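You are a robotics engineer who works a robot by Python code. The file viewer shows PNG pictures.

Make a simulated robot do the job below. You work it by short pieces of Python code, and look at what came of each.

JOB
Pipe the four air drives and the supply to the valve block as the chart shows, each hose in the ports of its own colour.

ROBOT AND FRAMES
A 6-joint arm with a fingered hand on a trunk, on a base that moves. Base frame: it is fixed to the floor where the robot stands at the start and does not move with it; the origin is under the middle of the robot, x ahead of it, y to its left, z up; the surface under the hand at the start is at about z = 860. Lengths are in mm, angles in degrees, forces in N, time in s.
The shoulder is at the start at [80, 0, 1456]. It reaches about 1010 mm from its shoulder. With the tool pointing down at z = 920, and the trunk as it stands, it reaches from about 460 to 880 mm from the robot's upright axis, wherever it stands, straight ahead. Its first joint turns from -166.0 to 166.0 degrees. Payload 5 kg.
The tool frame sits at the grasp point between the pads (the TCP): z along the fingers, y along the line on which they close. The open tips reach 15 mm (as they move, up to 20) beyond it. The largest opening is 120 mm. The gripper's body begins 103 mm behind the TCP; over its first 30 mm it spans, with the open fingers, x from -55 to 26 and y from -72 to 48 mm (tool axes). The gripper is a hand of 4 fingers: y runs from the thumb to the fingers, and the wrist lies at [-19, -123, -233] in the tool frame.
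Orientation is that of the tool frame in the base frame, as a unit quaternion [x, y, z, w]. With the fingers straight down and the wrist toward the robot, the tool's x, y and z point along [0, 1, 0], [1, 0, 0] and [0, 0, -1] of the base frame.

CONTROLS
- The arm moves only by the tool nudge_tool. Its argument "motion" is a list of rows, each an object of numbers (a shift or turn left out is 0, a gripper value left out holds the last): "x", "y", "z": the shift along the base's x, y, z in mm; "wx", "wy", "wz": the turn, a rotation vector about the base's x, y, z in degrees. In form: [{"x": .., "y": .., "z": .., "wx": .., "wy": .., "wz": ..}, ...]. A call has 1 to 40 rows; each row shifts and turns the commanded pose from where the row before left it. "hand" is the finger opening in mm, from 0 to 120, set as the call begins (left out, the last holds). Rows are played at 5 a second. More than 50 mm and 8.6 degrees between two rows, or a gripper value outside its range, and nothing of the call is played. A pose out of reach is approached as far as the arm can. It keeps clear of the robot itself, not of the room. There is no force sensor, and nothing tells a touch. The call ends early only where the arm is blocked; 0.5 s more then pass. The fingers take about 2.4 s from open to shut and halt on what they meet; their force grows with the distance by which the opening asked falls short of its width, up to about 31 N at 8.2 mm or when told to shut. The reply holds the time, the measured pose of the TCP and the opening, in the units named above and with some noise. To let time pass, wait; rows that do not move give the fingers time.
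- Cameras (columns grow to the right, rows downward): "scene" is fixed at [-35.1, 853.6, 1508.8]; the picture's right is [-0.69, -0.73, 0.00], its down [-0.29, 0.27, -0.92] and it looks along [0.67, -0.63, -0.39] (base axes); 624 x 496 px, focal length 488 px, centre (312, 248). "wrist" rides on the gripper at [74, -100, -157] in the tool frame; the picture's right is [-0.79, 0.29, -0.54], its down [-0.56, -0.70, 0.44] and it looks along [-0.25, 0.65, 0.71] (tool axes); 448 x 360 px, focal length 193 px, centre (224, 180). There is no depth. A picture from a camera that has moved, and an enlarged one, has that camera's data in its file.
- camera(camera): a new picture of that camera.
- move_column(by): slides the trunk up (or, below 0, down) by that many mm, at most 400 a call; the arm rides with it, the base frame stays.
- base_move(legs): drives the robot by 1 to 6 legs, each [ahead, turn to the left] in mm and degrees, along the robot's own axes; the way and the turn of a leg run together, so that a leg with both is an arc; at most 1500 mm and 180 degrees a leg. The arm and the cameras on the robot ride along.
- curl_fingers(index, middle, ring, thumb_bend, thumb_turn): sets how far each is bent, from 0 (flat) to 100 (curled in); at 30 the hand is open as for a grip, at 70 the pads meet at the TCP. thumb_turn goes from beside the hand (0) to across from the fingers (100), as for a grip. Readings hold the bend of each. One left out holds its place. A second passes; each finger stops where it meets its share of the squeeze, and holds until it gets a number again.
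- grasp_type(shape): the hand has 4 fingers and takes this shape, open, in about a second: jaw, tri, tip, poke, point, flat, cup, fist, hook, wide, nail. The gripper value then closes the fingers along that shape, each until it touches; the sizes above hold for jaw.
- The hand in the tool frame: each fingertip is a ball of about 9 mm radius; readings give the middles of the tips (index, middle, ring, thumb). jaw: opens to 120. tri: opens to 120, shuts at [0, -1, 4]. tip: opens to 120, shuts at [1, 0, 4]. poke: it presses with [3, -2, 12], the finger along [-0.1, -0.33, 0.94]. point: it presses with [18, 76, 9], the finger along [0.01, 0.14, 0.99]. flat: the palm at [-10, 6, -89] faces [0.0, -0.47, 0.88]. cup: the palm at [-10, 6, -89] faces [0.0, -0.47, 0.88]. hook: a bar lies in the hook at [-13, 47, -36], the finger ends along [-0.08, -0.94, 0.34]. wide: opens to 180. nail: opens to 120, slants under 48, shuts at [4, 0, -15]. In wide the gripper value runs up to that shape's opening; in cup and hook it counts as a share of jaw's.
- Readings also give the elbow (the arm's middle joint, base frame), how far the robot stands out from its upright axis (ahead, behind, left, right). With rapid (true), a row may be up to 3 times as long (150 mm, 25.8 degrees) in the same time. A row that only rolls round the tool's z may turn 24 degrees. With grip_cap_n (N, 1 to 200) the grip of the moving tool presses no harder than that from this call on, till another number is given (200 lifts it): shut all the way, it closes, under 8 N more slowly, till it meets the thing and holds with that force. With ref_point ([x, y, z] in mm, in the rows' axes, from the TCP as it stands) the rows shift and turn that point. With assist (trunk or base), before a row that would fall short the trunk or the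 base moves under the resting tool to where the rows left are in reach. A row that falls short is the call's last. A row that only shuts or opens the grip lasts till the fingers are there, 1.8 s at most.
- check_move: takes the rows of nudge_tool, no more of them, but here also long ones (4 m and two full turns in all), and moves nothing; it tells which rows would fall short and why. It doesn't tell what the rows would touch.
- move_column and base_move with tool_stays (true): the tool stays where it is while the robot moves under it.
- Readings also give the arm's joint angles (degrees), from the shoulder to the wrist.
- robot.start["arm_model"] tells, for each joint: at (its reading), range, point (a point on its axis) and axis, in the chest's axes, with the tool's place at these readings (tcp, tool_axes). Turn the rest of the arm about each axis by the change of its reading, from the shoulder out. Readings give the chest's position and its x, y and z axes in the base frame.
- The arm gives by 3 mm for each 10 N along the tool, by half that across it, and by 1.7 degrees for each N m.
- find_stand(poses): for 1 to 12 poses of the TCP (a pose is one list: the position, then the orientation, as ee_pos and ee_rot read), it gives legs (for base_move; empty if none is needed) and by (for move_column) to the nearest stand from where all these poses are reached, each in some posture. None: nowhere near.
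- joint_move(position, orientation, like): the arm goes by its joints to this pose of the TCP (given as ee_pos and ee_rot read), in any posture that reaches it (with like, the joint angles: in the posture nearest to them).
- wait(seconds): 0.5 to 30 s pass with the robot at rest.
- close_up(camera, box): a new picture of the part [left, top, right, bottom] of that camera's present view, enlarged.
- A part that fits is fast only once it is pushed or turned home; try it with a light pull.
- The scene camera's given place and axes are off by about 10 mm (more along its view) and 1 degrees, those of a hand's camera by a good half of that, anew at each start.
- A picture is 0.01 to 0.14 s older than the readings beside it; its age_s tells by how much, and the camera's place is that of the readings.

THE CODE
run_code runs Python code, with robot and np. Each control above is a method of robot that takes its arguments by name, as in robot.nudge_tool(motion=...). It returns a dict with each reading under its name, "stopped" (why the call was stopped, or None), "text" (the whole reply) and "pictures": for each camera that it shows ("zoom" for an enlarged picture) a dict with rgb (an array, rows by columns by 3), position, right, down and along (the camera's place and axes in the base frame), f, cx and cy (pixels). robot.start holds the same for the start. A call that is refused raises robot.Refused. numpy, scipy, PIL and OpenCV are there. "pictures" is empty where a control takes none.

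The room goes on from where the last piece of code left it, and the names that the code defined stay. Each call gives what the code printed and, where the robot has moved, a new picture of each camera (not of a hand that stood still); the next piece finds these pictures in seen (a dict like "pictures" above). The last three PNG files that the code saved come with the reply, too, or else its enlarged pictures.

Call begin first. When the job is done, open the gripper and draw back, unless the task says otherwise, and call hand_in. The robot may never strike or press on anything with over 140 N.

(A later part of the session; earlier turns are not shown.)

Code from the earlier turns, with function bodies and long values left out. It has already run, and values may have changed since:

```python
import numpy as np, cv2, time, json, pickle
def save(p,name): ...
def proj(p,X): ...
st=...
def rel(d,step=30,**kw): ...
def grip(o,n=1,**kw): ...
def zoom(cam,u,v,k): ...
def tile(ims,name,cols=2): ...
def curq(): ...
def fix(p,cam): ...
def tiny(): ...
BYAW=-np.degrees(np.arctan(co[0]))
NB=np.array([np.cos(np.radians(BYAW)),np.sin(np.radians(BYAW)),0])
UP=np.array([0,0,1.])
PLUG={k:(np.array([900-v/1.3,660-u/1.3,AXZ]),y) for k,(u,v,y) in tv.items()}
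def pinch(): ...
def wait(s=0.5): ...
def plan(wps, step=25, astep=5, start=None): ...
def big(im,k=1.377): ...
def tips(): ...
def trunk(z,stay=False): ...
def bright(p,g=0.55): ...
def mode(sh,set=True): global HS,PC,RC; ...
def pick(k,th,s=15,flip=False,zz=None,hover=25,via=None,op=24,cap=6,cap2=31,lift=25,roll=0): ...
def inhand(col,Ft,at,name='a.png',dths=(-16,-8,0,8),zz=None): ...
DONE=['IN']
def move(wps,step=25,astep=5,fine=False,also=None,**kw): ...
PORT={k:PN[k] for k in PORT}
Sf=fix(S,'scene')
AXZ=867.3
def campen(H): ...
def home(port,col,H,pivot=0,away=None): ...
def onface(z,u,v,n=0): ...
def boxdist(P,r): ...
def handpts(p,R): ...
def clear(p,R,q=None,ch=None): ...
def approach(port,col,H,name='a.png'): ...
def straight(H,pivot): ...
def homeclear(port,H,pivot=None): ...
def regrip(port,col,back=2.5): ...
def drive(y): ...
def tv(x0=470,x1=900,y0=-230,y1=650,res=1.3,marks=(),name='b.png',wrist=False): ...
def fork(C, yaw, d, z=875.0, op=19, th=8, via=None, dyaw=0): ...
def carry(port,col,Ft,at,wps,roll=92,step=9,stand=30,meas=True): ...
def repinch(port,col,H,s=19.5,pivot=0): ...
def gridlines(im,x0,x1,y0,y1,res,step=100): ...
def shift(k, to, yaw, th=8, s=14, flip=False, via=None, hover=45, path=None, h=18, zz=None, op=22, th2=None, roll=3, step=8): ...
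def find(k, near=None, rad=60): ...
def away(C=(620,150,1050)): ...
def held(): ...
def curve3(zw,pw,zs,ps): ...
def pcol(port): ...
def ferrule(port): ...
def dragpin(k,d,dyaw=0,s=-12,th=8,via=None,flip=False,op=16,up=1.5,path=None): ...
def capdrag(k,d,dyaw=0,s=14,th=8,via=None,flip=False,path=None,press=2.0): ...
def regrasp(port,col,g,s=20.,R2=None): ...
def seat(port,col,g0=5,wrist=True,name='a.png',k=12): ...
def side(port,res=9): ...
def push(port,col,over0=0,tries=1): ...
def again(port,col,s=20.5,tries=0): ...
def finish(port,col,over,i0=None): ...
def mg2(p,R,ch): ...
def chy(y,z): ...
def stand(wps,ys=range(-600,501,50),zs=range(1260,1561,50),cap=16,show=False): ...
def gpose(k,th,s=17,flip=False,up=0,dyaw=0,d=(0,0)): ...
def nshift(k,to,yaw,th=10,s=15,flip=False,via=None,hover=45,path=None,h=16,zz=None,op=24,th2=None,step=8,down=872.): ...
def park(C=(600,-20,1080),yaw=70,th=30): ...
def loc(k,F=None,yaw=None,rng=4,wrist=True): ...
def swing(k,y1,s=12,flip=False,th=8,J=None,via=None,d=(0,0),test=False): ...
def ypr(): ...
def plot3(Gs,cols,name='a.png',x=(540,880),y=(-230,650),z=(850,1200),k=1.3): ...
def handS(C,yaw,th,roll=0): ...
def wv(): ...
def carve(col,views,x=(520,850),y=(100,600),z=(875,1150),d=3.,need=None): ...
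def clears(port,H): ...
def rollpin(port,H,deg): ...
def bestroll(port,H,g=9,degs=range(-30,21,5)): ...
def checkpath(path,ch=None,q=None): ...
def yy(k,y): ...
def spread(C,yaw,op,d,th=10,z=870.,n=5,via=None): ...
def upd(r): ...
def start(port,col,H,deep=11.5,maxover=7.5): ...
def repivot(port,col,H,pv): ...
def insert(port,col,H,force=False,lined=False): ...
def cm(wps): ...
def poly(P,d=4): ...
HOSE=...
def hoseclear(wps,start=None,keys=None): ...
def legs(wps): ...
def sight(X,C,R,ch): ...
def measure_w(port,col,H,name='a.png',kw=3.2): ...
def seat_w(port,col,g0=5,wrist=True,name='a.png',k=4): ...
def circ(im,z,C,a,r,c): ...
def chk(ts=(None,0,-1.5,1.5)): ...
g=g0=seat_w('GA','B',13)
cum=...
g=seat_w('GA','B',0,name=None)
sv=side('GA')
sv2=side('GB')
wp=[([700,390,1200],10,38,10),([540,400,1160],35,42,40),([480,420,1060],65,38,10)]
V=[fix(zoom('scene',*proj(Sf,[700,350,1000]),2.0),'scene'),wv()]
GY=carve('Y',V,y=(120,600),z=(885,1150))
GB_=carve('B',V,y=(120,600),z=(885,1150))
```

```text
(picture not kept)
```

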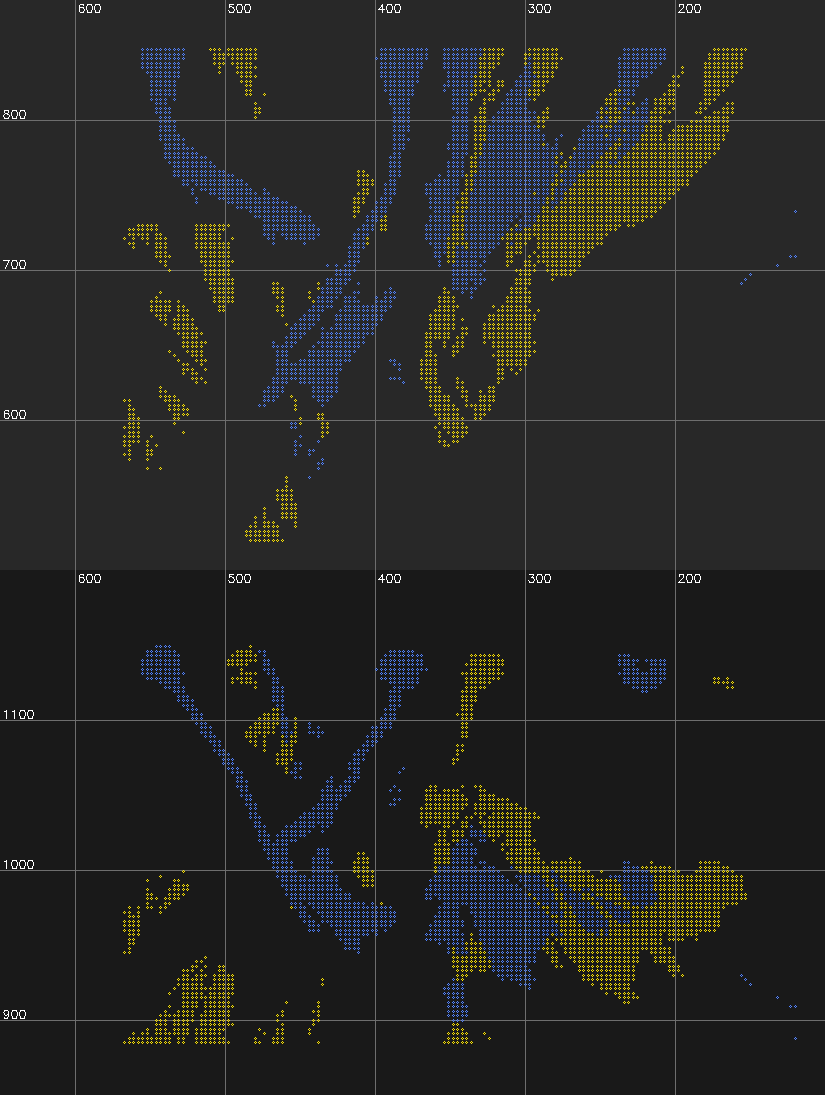

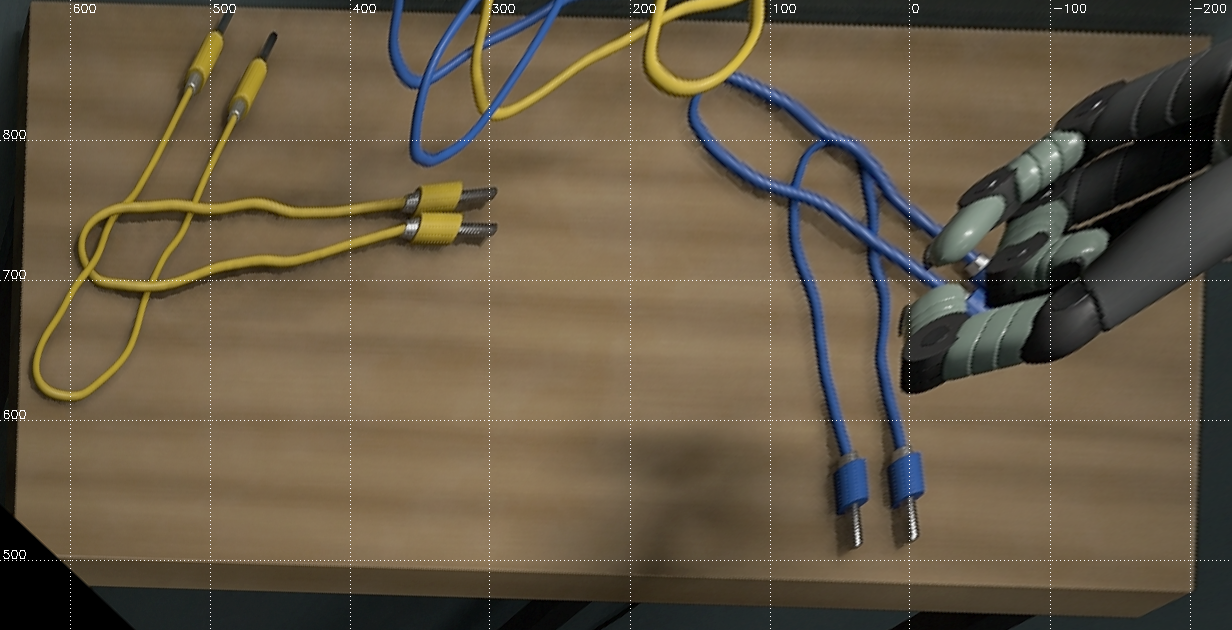

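```python
tiny()
src='''
HOSE['B1']=poly([(849,381,1135),(780,385,1120),(700,420,1060),(620,465,1015),(625,440,975),(680,400,965),(760,350,975),(848,341,990)])
HOSE['B2']=poly([(854,541,1135),(790,541,1130),(755,500,1070),(725,440,975),(735,410,950),(770,320,945),(790,230,975),(844,221,990)])
def hgrab(C,yaw,th=12,via=None,z=869.3,op=14,cap=5):
    mode('tip');C=np.array([C[0],C[1],z]);grip(op,2,grip_cap_n=31)
    move((via or [])+[(C+[0,0,40],yaw,th,0)]);move([(C+[0,0,14],yaw,th,0)],step=9)
    e=C-pinch();rel([e[0],e[1],0]);rel([0,0,e[2]],step=4);wait();print('grab err',pinch()-C,end=' ');grip(0,3,grip_cap_n=cap);tips();st.hz=z;st.hth=th
def hdrag(path,step=9):
    z=pinch()[2]-0.6;move([([q[0],q[1],z],q[2],st.hth,0) for q in path],step=step,astep=4);tips()
def hfree(up=40): grip(16,2);rel([0,0,up],step=8);wait()
'''
open('libD.py','a').write(src);exec(src)
mode('tip');move([([490,400,1000],70,25,0)]);drive(300)
wp=[([540,560,960],70,15,0),([617,602,910],80,12,0),([617,602,870],80,12,0),([560,590,870],80,12,0),([540,500,870],90,12,0),([540,300,870],100,12,0)]
legs(wp);print(checkpath(plan(wp)))
move(wp[:1]);im1=tv(560,780,480,650,3.2,wrist=True,name=None);im2=tv(560,780,480,650,3.2,name=None);tile([im1,im2],'b.png')
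```

```text
base [83.7, 301.4, 1558.4] 88.6 None
[540 560 960] (70, 15, 0) {'Y1': 78, 'B2': 168, 'R': 500, 'Y4': 198, 'B1': 58}
[617 602 910] (80, 12, 0) {'Y1': 127, 'B2': 106, 'R': 644, 'Y4': 152, 'B1': 34}
[617 602 870] (80, 12, 0) {'Y1': 165, 'B2': 109, 'R': 676, 'Y4': 156, 'B1': 63}
[560 590 870] (80, 12, 0) {'Y1': 170, 'B2': 124, 'R': 671, 'Y4': 170, 'B1': 70}
[540 500 870] (90, 12, 0) {'Y1': 109, 'B2': 137, 'R': 585, 'Y4': 150, 'B1': 42}
[540 300 870] (100, 12, 0) {'Y1': 60, 'B2': 134, 'R': 379, 'Y4': 119, 'B1': 35}
{'m': 25.8, 'j': 10.0, 'cz': -1, 'cx': 221, 'q': array([ 89.7, -17.9, 121.2,   3.1, -59. ,  30.2])}
at 1942 s; pictures: scene, wrist, t.png, b.png
```

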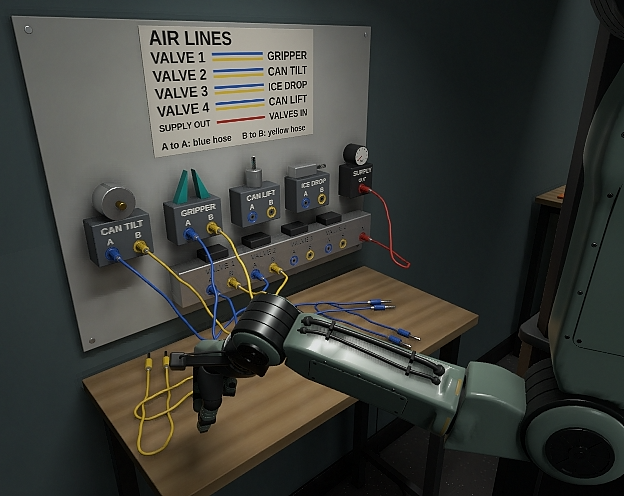

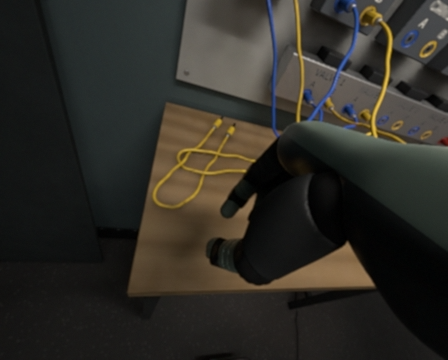

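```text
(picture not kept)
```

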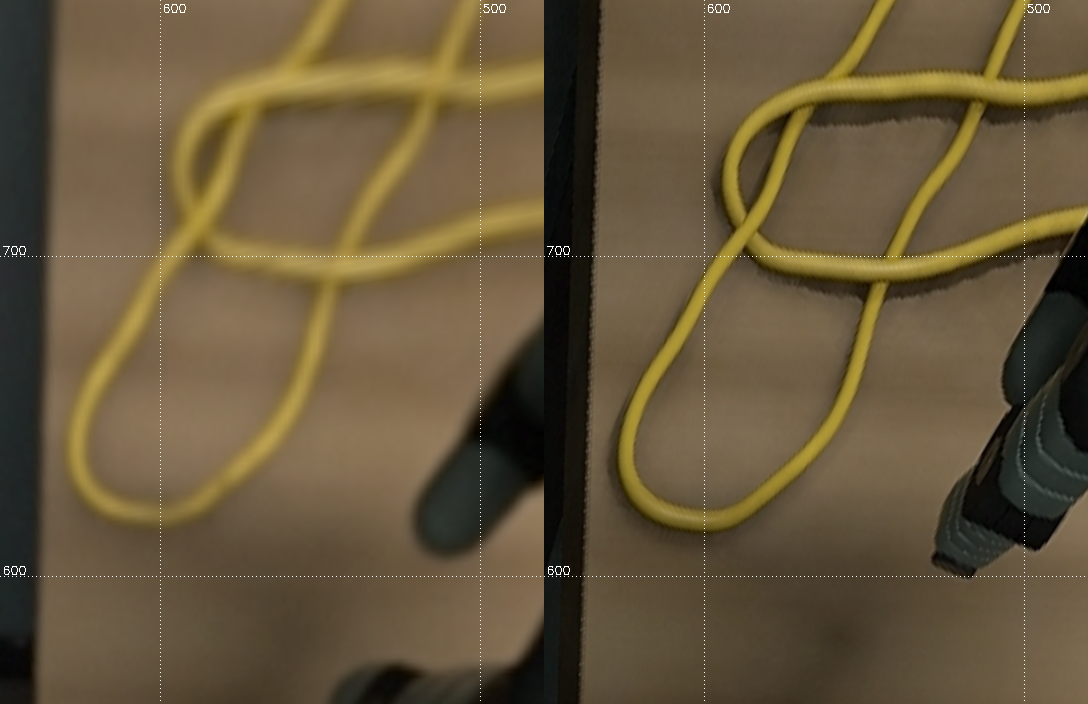

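```python
tiny()
hgrab((618.5,600),88)
hdrag([(570,595,85),(540,550,95),(530,450,110)])
tv(470,900,250,650,2.0)
```

```text
grab err [1.6 0.3 1.7] open 0.0 idx [2.8, 4.2, 5.3] thumb [0.0, -10.7, 4.3]
open 0.0 idx [3.4, 5.0, 4.6] thumb [0.7, -8.0, 3.4]
at 1957 s; pictures: scene, wrist, t.png, b.png
```

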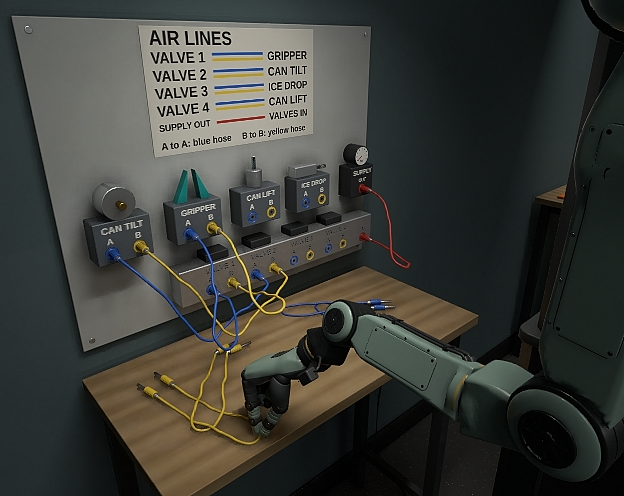

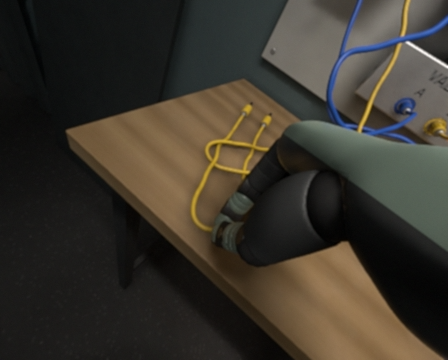

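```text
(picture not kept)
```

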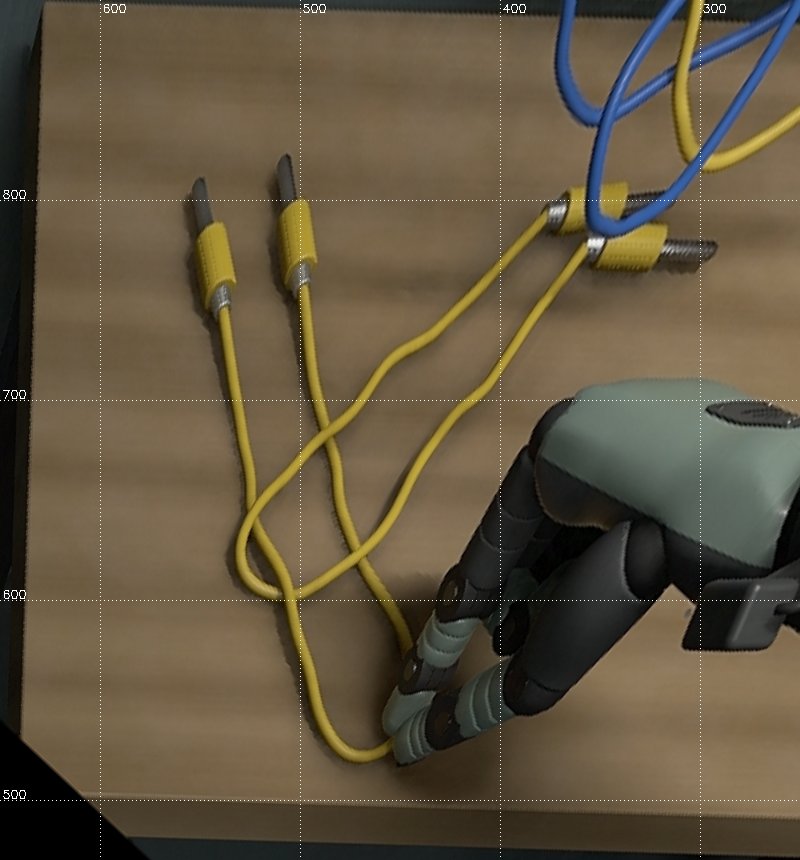

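```python
tiny()
hdrag([(520,520,100),(515,600,90)]);hfree()
move([([500,540,990],80,20,0)])
im1=tv(480,840,320,650,1.9,wrist=True,name=None);im2=tv(480,840,320,650,1.9,name=None);tile([im1,im2],'b.png')
```

```text
open 0.0 idx [3.4, 5.0, 4.6] thumb [-2.2, -6.8, 3.3]
at 1967 s; pictures: scene, wrist, t.png, b.png
```

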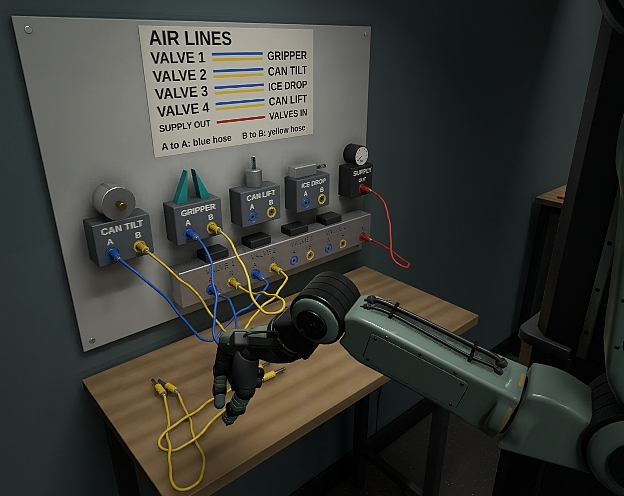

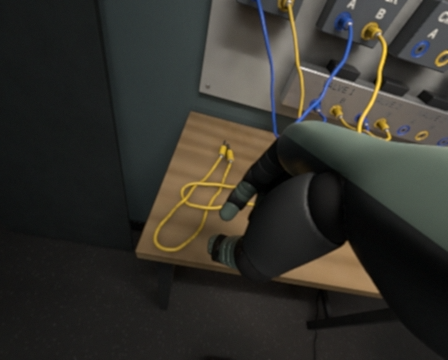

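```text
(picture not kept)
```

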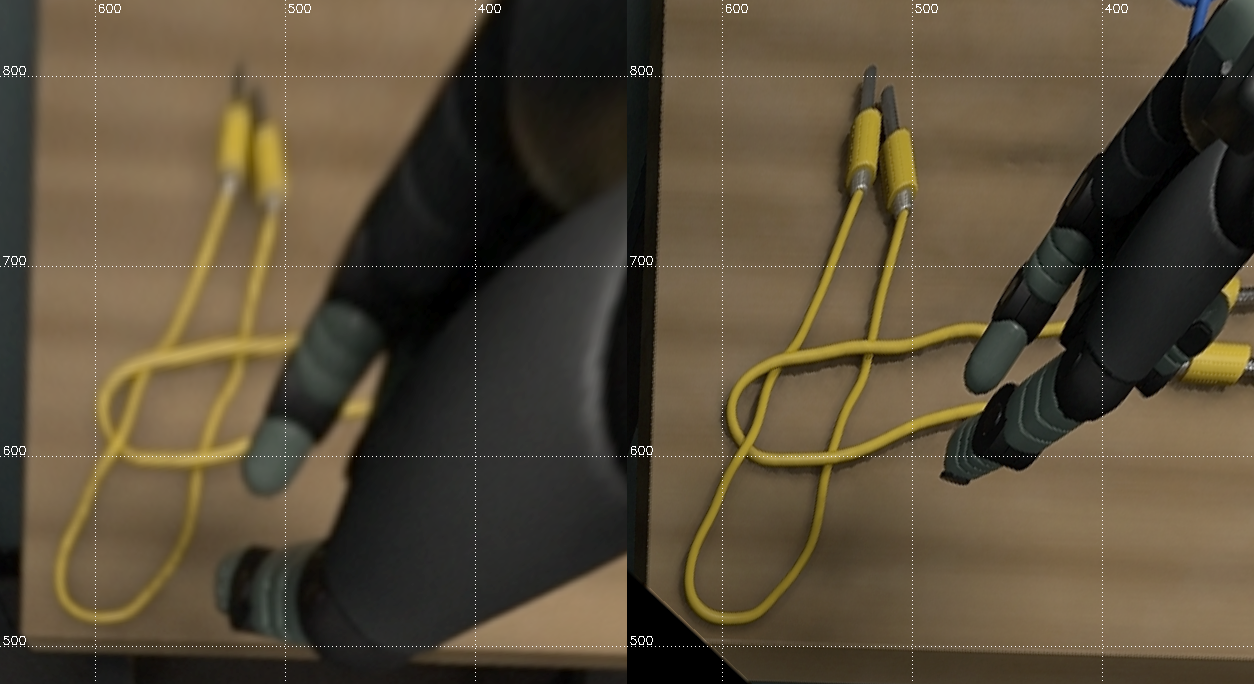

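```python
tiny()
move([([470,380,1020],70,25,0),([500,260,1050],65,30,0)],step=30)
tv(470,900,200,650,2.2)
```

```text
Traceback (most recent call last):
  File "code207", line 2, in <module>
    move([([470,380,1020],70,25,0),([500,260,1050],65,30,0)],step=30)
    ~~~~^^^^^^^^^^^^^^^^^^^^^^^^^^^^^^^^^^^^^^^^^^^^^^^^^^^^^^^^^^^^^
Stop: path not ok {'m': 1, 'j': 6.4, 'cz': 127, 'cx': 311, 'q': array([125.1,  -9.7, 121.9,  29.4, -74.9,   4.7])}
at 1967 s; pictures: t.png
```

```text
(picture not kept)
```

```python
tiny()
move([([470,400,1040],60,32,0),([510,280,1110],45,38,10)],step=30)
tv(470,900,200,650,2.2)
```

```text
at 1970 s; pictures: scene, wrist, t.png, b.png
```

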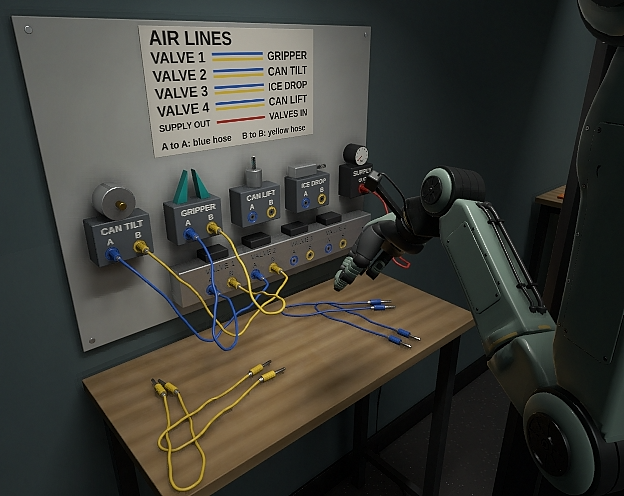

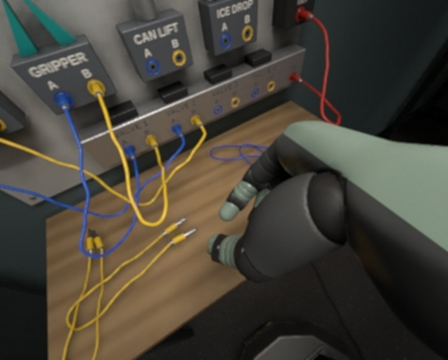

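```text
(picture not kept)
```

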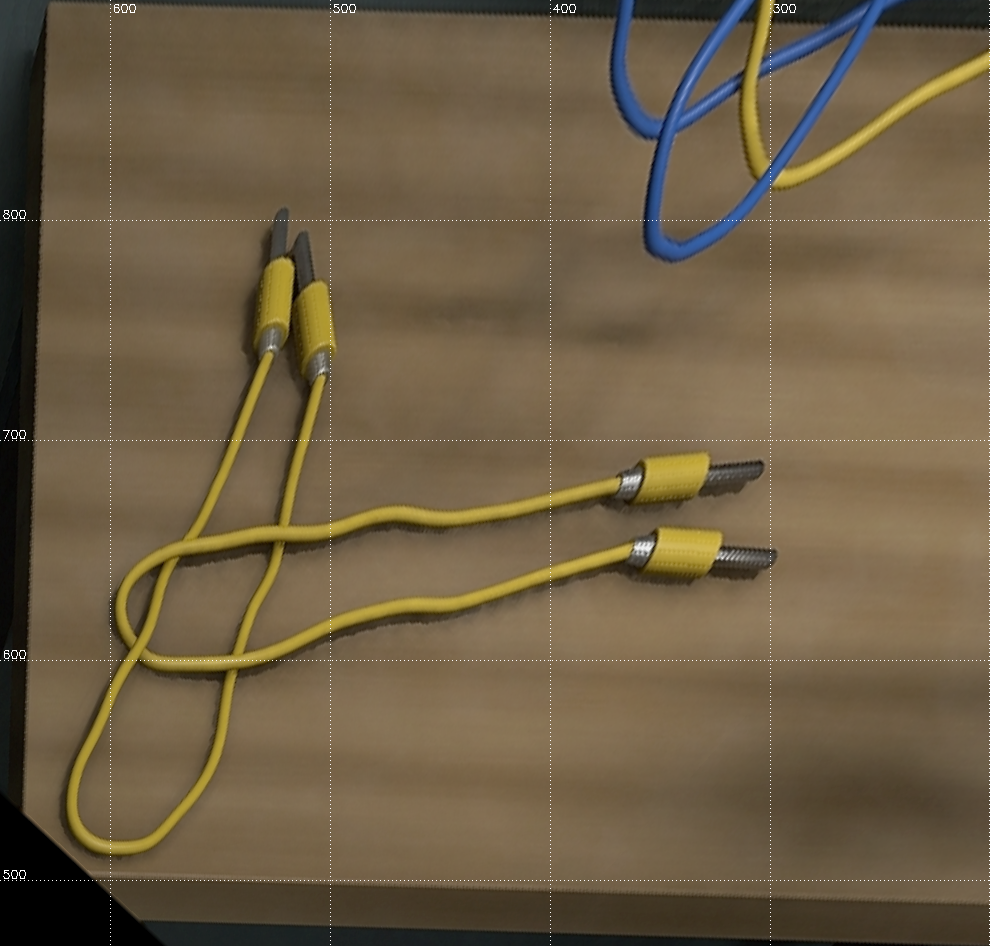

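```python
tiny()
wp=[([490,380,1000],20,40,0),([530,405,915],0,40,0),([652,405,890],0,40,0),([652,405,870],0,40,0),([555,400,870],-5,40,0),([530,400,915],0,40,0)]
legs(wp);print(stand(wp,show=True))
```

```text
[ 490  380 1000] (20, 40, 0) {'Y1': 82, 'B2': 232, 'R': 399, 'Y4': 218, 'B1': 135}
[530 405 915] (0, 40, 0) {'Y1': 101, 'B2': 191, 'R': 512, 'Y4': 178, 'B1': 100}
[652 405 890] (0, 40, 0) {'Y1': 56, 'B2': 90, 'R': 520, 'Y4': 70, 'B1': 4}
[652 405 870] (0, 40, 0) {'Y1': 76, 'B2': 102, 'R': 522, 'Y4': 80, 'B1': 14}
[555 400 870] (-5, 40, 0) {'Y1': 78, 'B2': 117, 'R': 525, 'Y4': 96, 'B1': 27}
[530 400 915] (0, 40, 0) {'Y1': 113, 'B2': 184, 'R': 532, 'Y4': 167, 'B1': 99}
[(0, 1410, 1), (50, 1460, 6), (100, 1510, 9), (150, 1510, 13), (200, 1510, 18), (250, 1510, 22), (300, 1510, 20), (350, 1560, 24), (400, 1560, 26), (450, 1510, 17), (500, 1360, 0), (300, 1510, 20)]
(300, 1510, 20.0)
at 1970 s; pictures: t.png
```

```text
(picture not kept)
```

```python
tiny()
grip(0,3,grip_cap_n=5)
move(wp[:2]+[([600,405,893],0,40,0)],step=25);move([([652,405,888],0,40,0)],step=10)
d=np.array([652,405,869.5])-pinch();rel([d[0],d[1],0]);rel([0,0,d[2]],step=4);wait();print(pinch());st.hth=40
hdrag([(555,400,-5)]);rel([0,0,25],step=8)
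move([([490,400,960],20,38,0),([500,280,1100],45,38,10)],step=30)
tv(440,900,200,680,2.1)
```

```text
[651.1 406.7 872.2]
open 0.1 idx [2.8, 2.6, 4.2] thumb [2.0, -11.3, 3.6]
at 1990 s; pictures: scene, wrist, t.png, b.png
```

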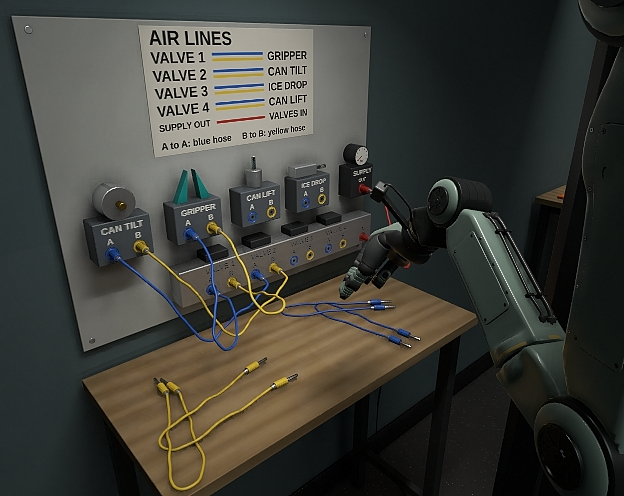

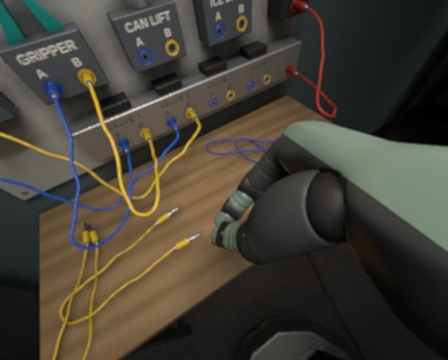

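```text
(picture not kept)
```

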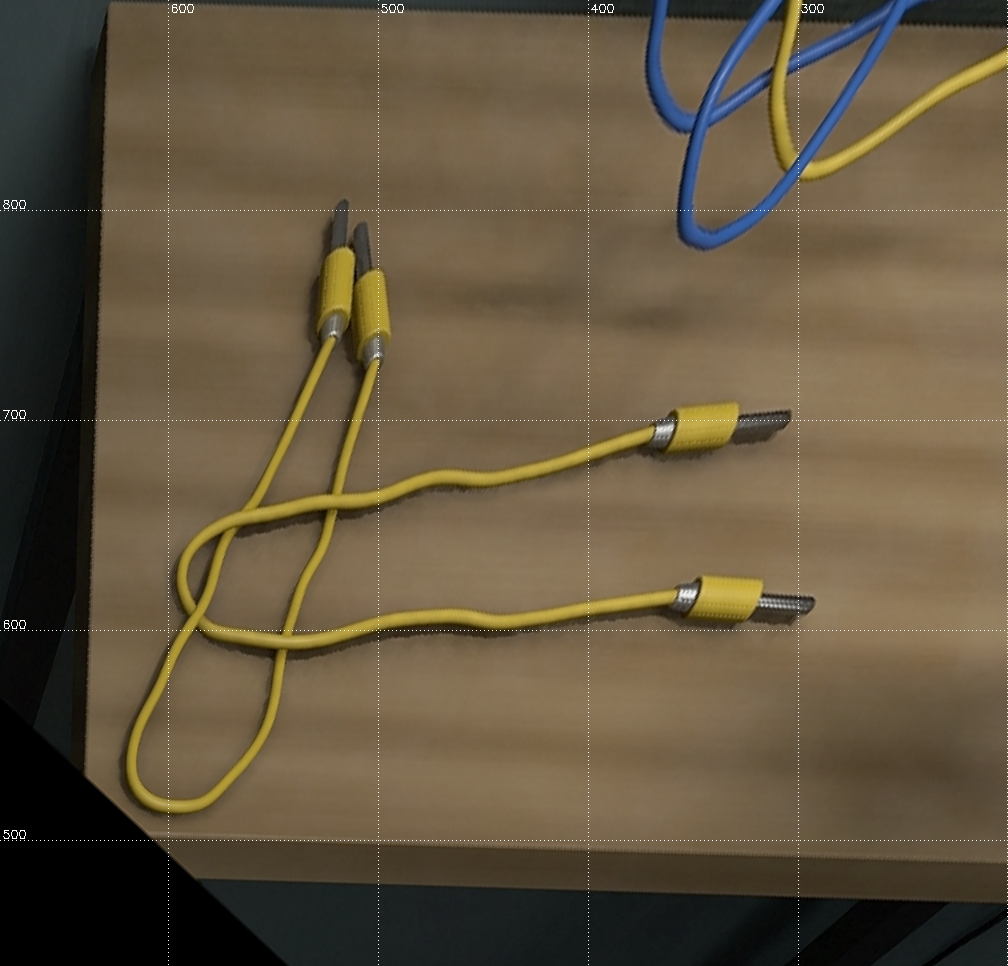

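```python
tiny()
PLUG['Y3b']=(np.array([612,322,AXZ]),266.);PLUG['Y3a']=(np.array([697,332,AXZ]),278.);PLUG['Y2a']=(np.array([780,523,AXZ]),-3.);PLUG['Y2b']=(np.array([768,508,AXZ]),10.)
drive(150);move([([540,150,1040],30,30,0),([560,40,990],5,25,0)],step=30)
im1=tv(480,880,-160,200,1.7,wrist=True,name=None);im2=tv(480,880,-160,200,1.7,name=None);tile([im1,im2],'b.png')
```

```text
base [79.4, 144.0, 1557.8] 88.6 None
at 2000 s; pictures: scene, wrist, t.png, b.png
```

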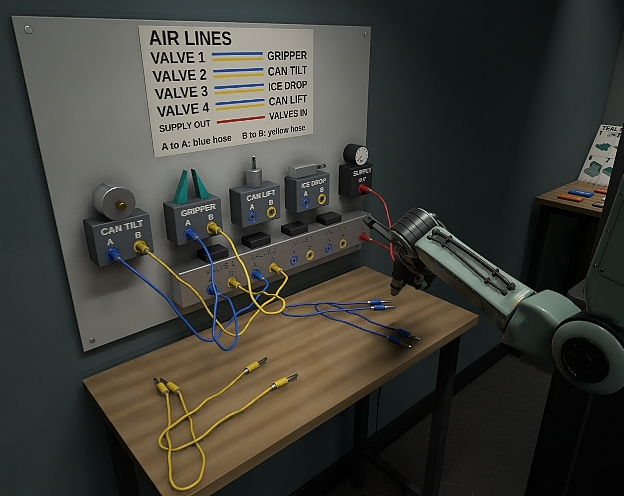

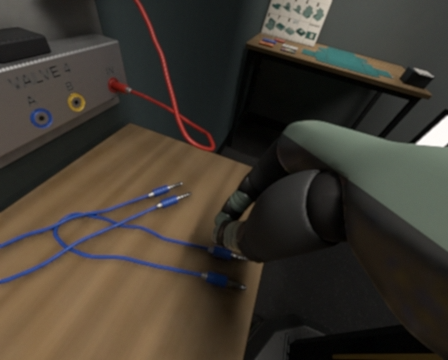

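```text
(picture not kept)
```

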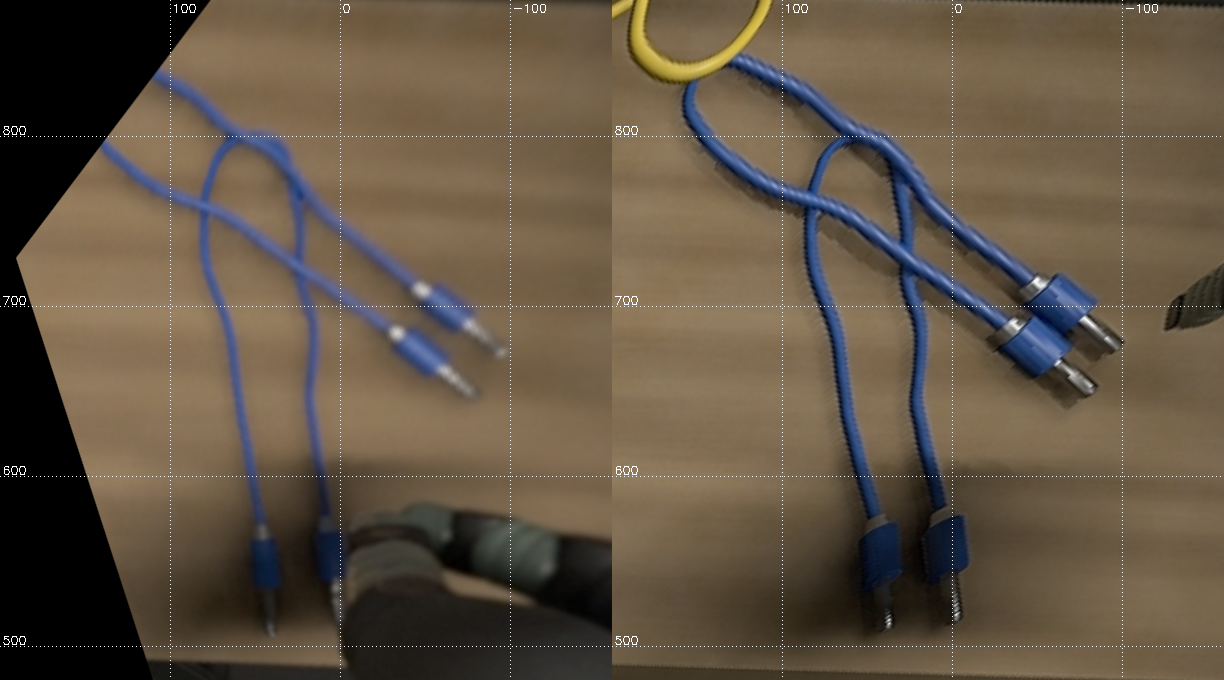

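```python
tiny()
spread((658,40),5,76,(-2,22),th=15,z=869.3)
mode('nail');move([([600,40,960],60,22,0),([560,80,990],90,25,0)],step=30,astep=7) if checkpath(plan([([600,40,960],60,22,0),([560,80,990],90,25,0)]))['m']>2 else move([([600,60,990],50,25,0)])
im1=tv(480,880,-160,200,1.7,wrist=True,name=None);im2=tv(480,880,-160,200,1.7,name=None);tile([im1,im2],'b.png')
```

```text
spread err [0.4 0.3 3.3] open 0.1 idx [2.5, 6.7, 6.0] thumb [-0.4, -7.5, 3.8]
open 77.3 idx [-0.5, 47.6, 4.8] thumb [0.4, -48.1, 4.0]
at 2027 s; pictures: scene, wrist, t.png, b.png
```

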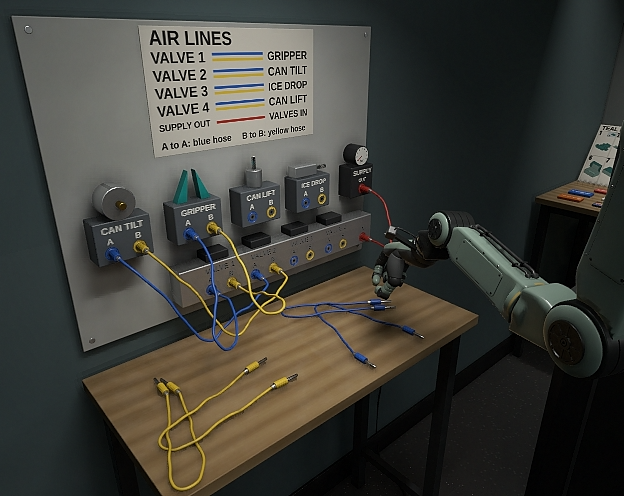

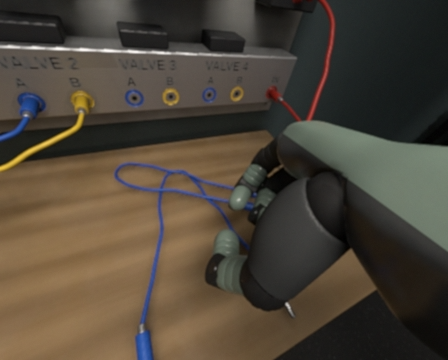

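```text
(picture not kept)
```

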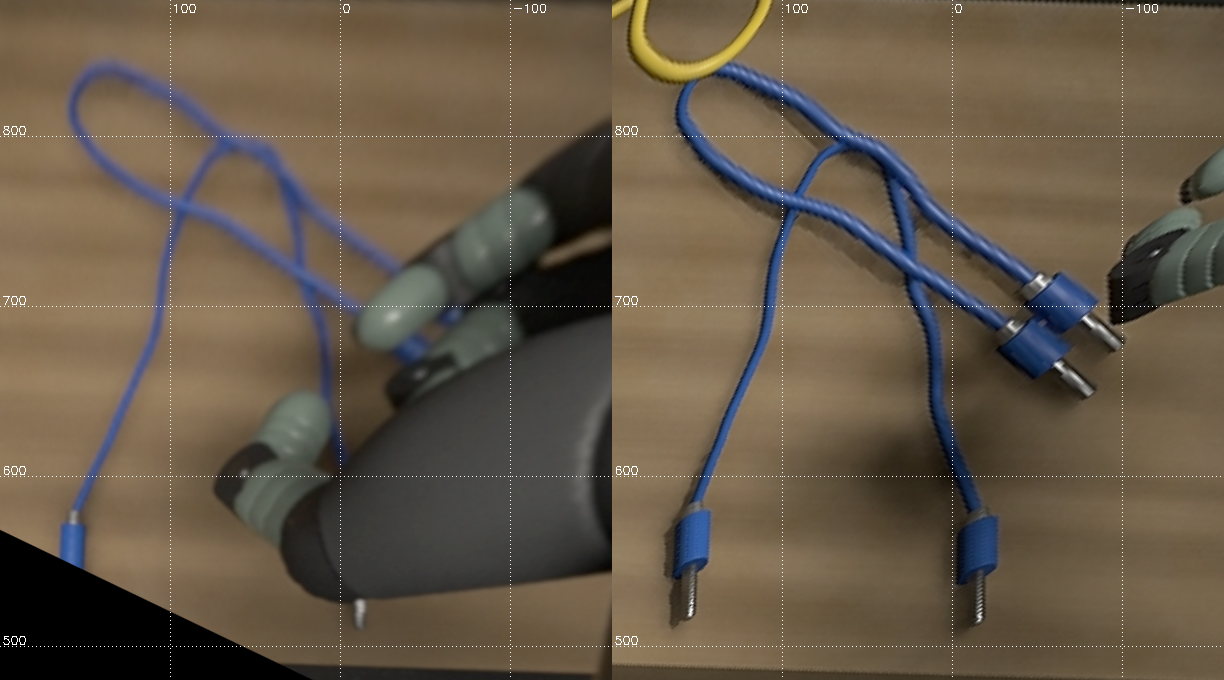

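```python
tiny()
move([([560,80,990],10,28,0)],step=30,astep=7);V=[None,wv()]
move([([540,140,1000],20,35,0)],step=30,astep=7);V.append(wv());drive(-100)
move([([580,110,980],120,25,0)],step=30,astep=7);tile(loc('B4a',(545,156),178),'b.png')
move([([540,250,1000],100,25,0)],step=30,astep=7)
V[0]=fix(zoom('scene',*proj(Sf,[720,-160,1050]),3.5),'scene')
GR=carve('R',V,y=(-300,-80),z=(875,1160),need=3)
for x in range(560,840,20):
    g=GR[np.abs(GR[:,0]-x)<3]
    if len(g): zz=np.sort(g[:,2]);m=(zz[0]+zz[-1])/2;print(x,[g[k].mean(0)[1:].round() for k in (g[:,2]<=m,g[:,2]>=m)])
th=30;wp=[gpose('B4a',th,up=30),gpose('B4a',th),([480,230,900],160,th,0),([520,200,1000],125,th,5),([600,130,1040],70,th,25),([690,90,1030],15,th,75),(PORT['V3A']-NB*78,BYAW,th,88),(PORT['V3A']-NB*14,BYAW,th,88)]
legs(wp);print(stand(wp,show=True))
```

```text
base [72.2, -94.2, 1556.2] 88.3 None
B4a [542.5 157.7 867.1] [177.5  -0.3] {'n': [78, 97], 'N': [79, 99], 'med': [0.04, 0.13], 'reg': 0.8}
680 [array([ -85., 1036.]), array([ -83., 1054.])]
700 [array([-105., 1036.]), array([-101., 1068.])]
720 [array([-113., 1020.]), array([-121., 1078.])]
740 [array([-123., 1000.]), array([-141., 1088.])]
760 [array([-127.,  998.]), array([-162., 1093.])]
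780 [array([-172.,  975.]), array([-107., 1011.])]
800 [array([-199.,  962.]), array([-128., 1000.])]
820 [array([-224.,  951.]), array([-150.,  991.])]
[559. 157. 900.] (np.float64(177.5134151101259), 30, 0) {'Y1': 73, 'B2': 139, 'R': 135, 'Y4': 85, 'B1': 165}
[559. 157. 870.] (np.float64(177.5134151101259), 30, 0) {'Y1': 140, 'B2': 146, 'R': 135, 'Y4': 86, 'B1': 190}
[480 230 900] (160, 30, 0) {'Y1': 118, 'B2': 157, 'R': 144, 'Y4': 91, 'B1': 184}
[ 520  200 1000] (125, 30, 5) {'Y1': 103, 'B2': 190, 'R': 197, 'Y4': 131, 'B1': 183}
[ 600  130 1040] (70, 30, 25) {'Y1': 110, 'B2': 177, 'R': 194, 'Y4': 146, 'B1': 206}
[ 690   90 1030] (15, 30, 75) {'Y1': 171, 'B2': 167, 'R': 112, 'Y4': 119, 'B1': 258}
[763. 103. 990.] (np.float64(-1.7604767376933141), 30, 88) {'Y1': 176, 'B2': 119, 'R': 73, 'Y4': 63, 'B1': 233}
[827. 101. 990.] (np.float64(-1.7604767376933141), 30, 88) {'Y1': 173, 'B2': 108, 'R': 52, 'Y4': 56, 'B1': 227}
[(-400, 1260, 1), (-350, 1310, 3), (-300, 1360, 6), (-250, 1410, 10), (-200, 1410, 9), (-150, 1410, 7), (-100, 1460, 11), (-50, 1460, 9), (0, 1460, 6), (50, 1460, 4), (100, 1460, 1), (-94, 1460, 12)]
(-94, 1460, 12.1)
at 2043 s; pictures: scene, wrist, t.png, b.png
```

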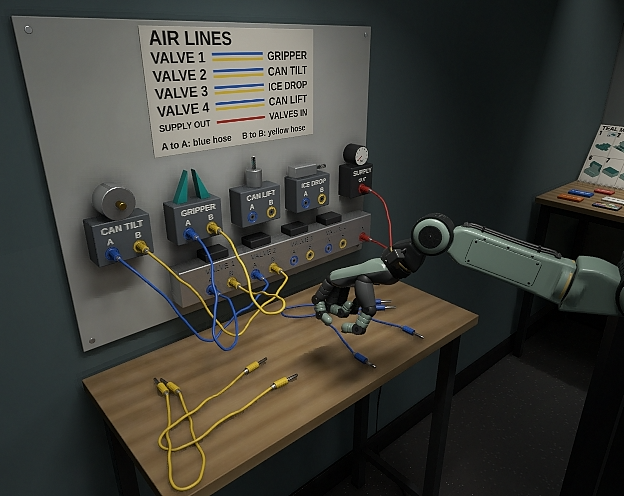

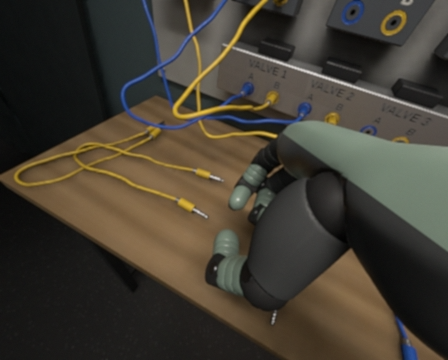

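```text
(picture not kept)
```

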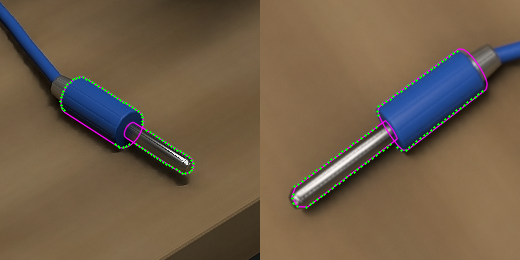

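```python
tiny()
trunk(1470,True)
Ft,at=pick('B4a',30,s=18.5,op=23,lift=20,zz=868.4,via=[([555,170,940],165,30,0)])
Ft,at=inhand('B',Ft,at,dths=(-8,0,8))
move([([480,225,900],160,30,0)],step=9,astep=3);tips()
tv(440,900,-160,400,1.8)
```

```text
pick err [ 0.6 -1.1  3.2] open 7.9 idx [4.7, 12.0, -15.4] thumb [3.0, -16.4, -16.1]
open 6.6 idx [5.7, 12.4, -14.6] thumb [2.5, -15.9, -16.5]
F [543.3 156.7 886.5] dir [-179.4    1.3] th/side [28.5 -5.8] grip s -19.4 off [-2.4  0.4  4.5] [56, 74] [62, 86]
open 6.1 idx [4.9, 12.2, -14.8] thumb [2.5, -15.9, -16.5]
at 2062 s; pictures: scene, wrist, t.png, a.png, b.png
```

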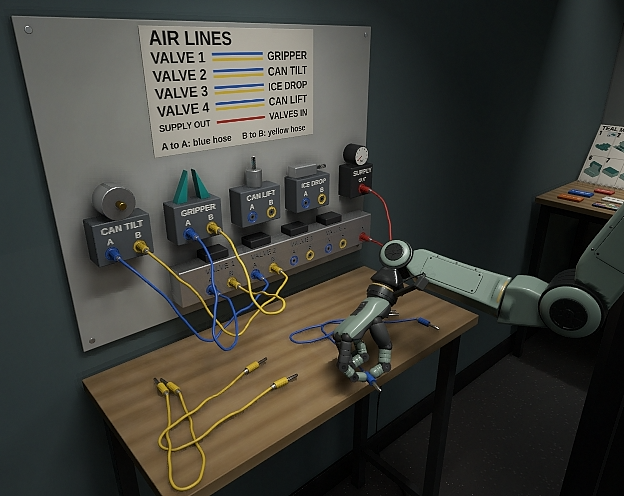

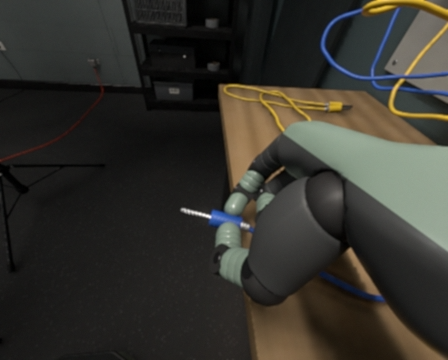

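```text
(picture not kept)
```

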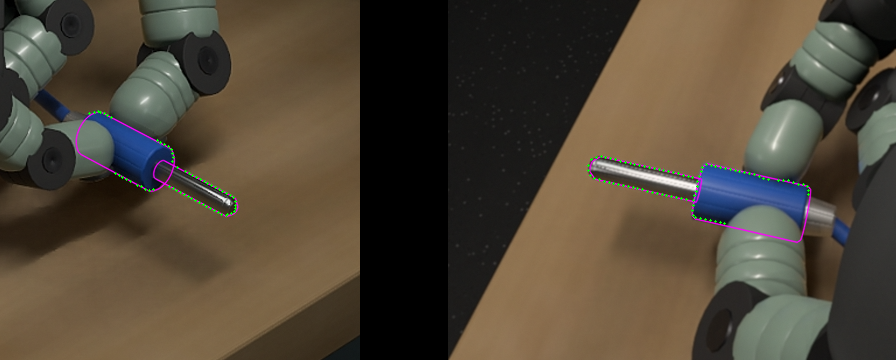

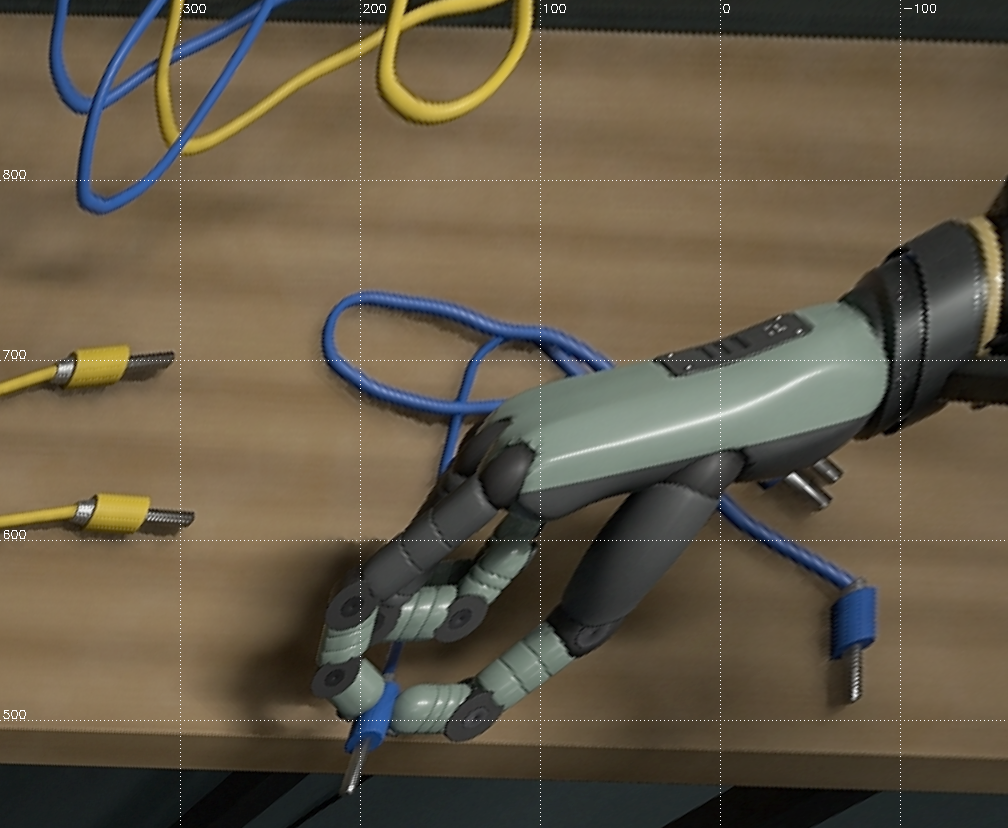

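```python
tiny()
move([([485,235,930],100,30,0)],step=9,astep=3);tips()
z=zoom('scene',*proj(Sf,[670,100,865]),5);Wf=wv();zw=zoom('wrist',*proj(Wf,[690,130,865]),3)
save(big(bright(z,0.7),1.7),'a.png');save(big(bright(zw,0.7),1.7),'b.png')
```

```text
open 6.2 idx [7.3, 12.4, -13.9] thumb [2.5, -15.9, -16.5]
at 2068 s; pictures: scene, wrist, t.png, a.png, b.png
```

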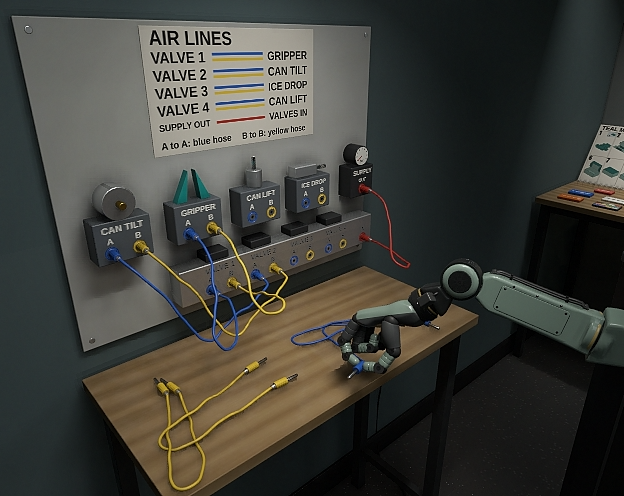

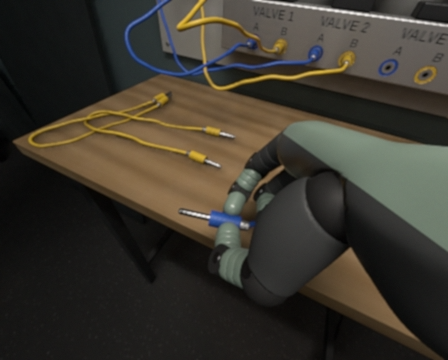

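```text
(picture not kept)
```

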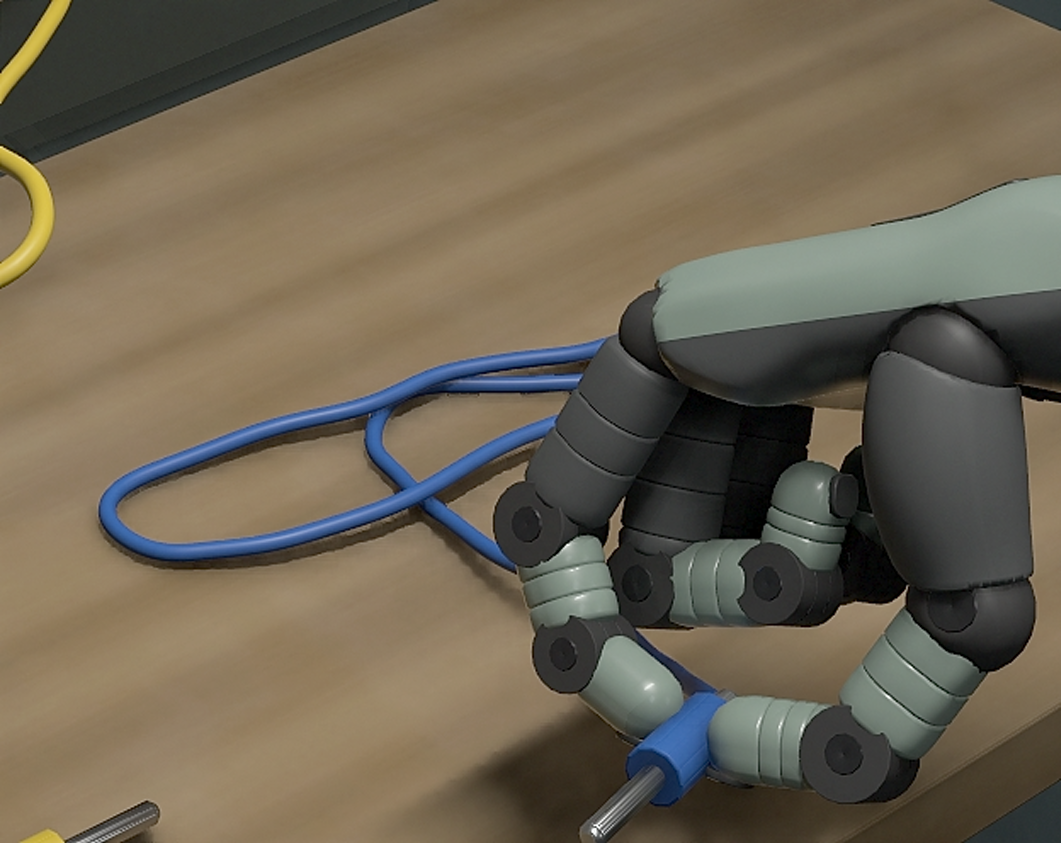

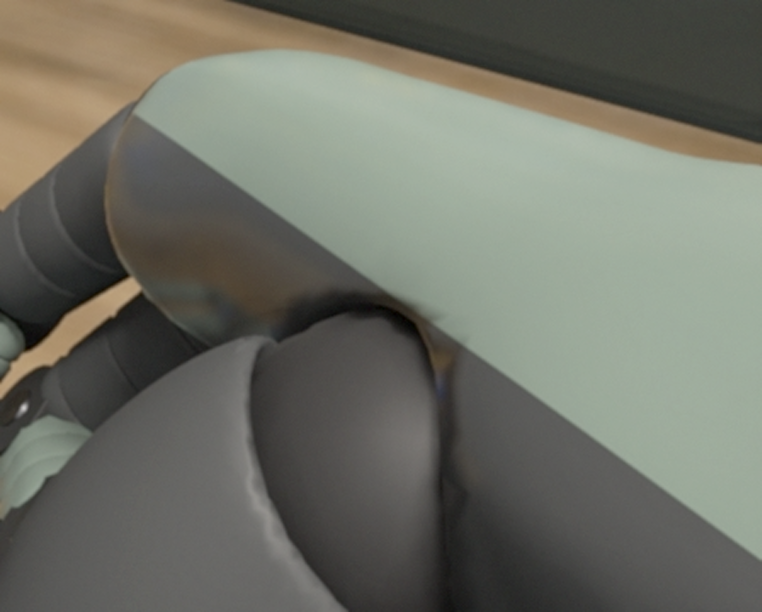

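```python
tiny()
move([([485,225,1020],90,30,10),([490,200,1110],70,32,30)],step=9,astep=3);tips()
z=zoom('scene',*proj(Sf,[630,90,910]),3.5);save(big(bright(z,0.7),1.7),'a.png')
```

```text
trunk 1560 margin 13.9
open 6.9 idx [5.9, 11.0, -14.9] thumb [4.0, -15.5, -16.5]
at 2075 s; pictures: scene, wrist, t.png, a.png
```

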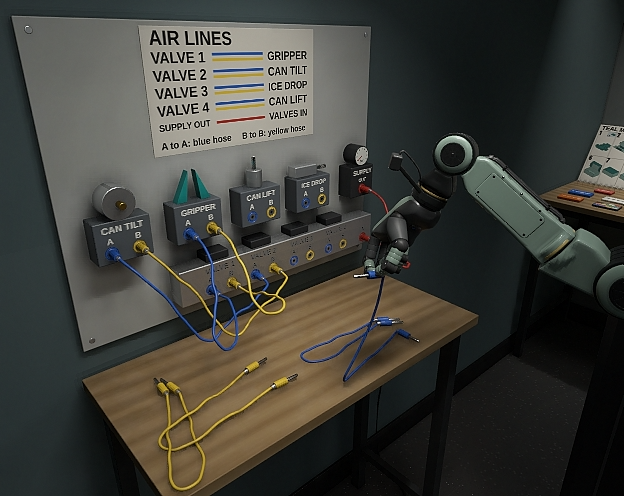

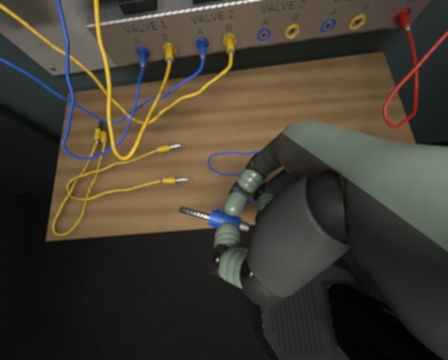

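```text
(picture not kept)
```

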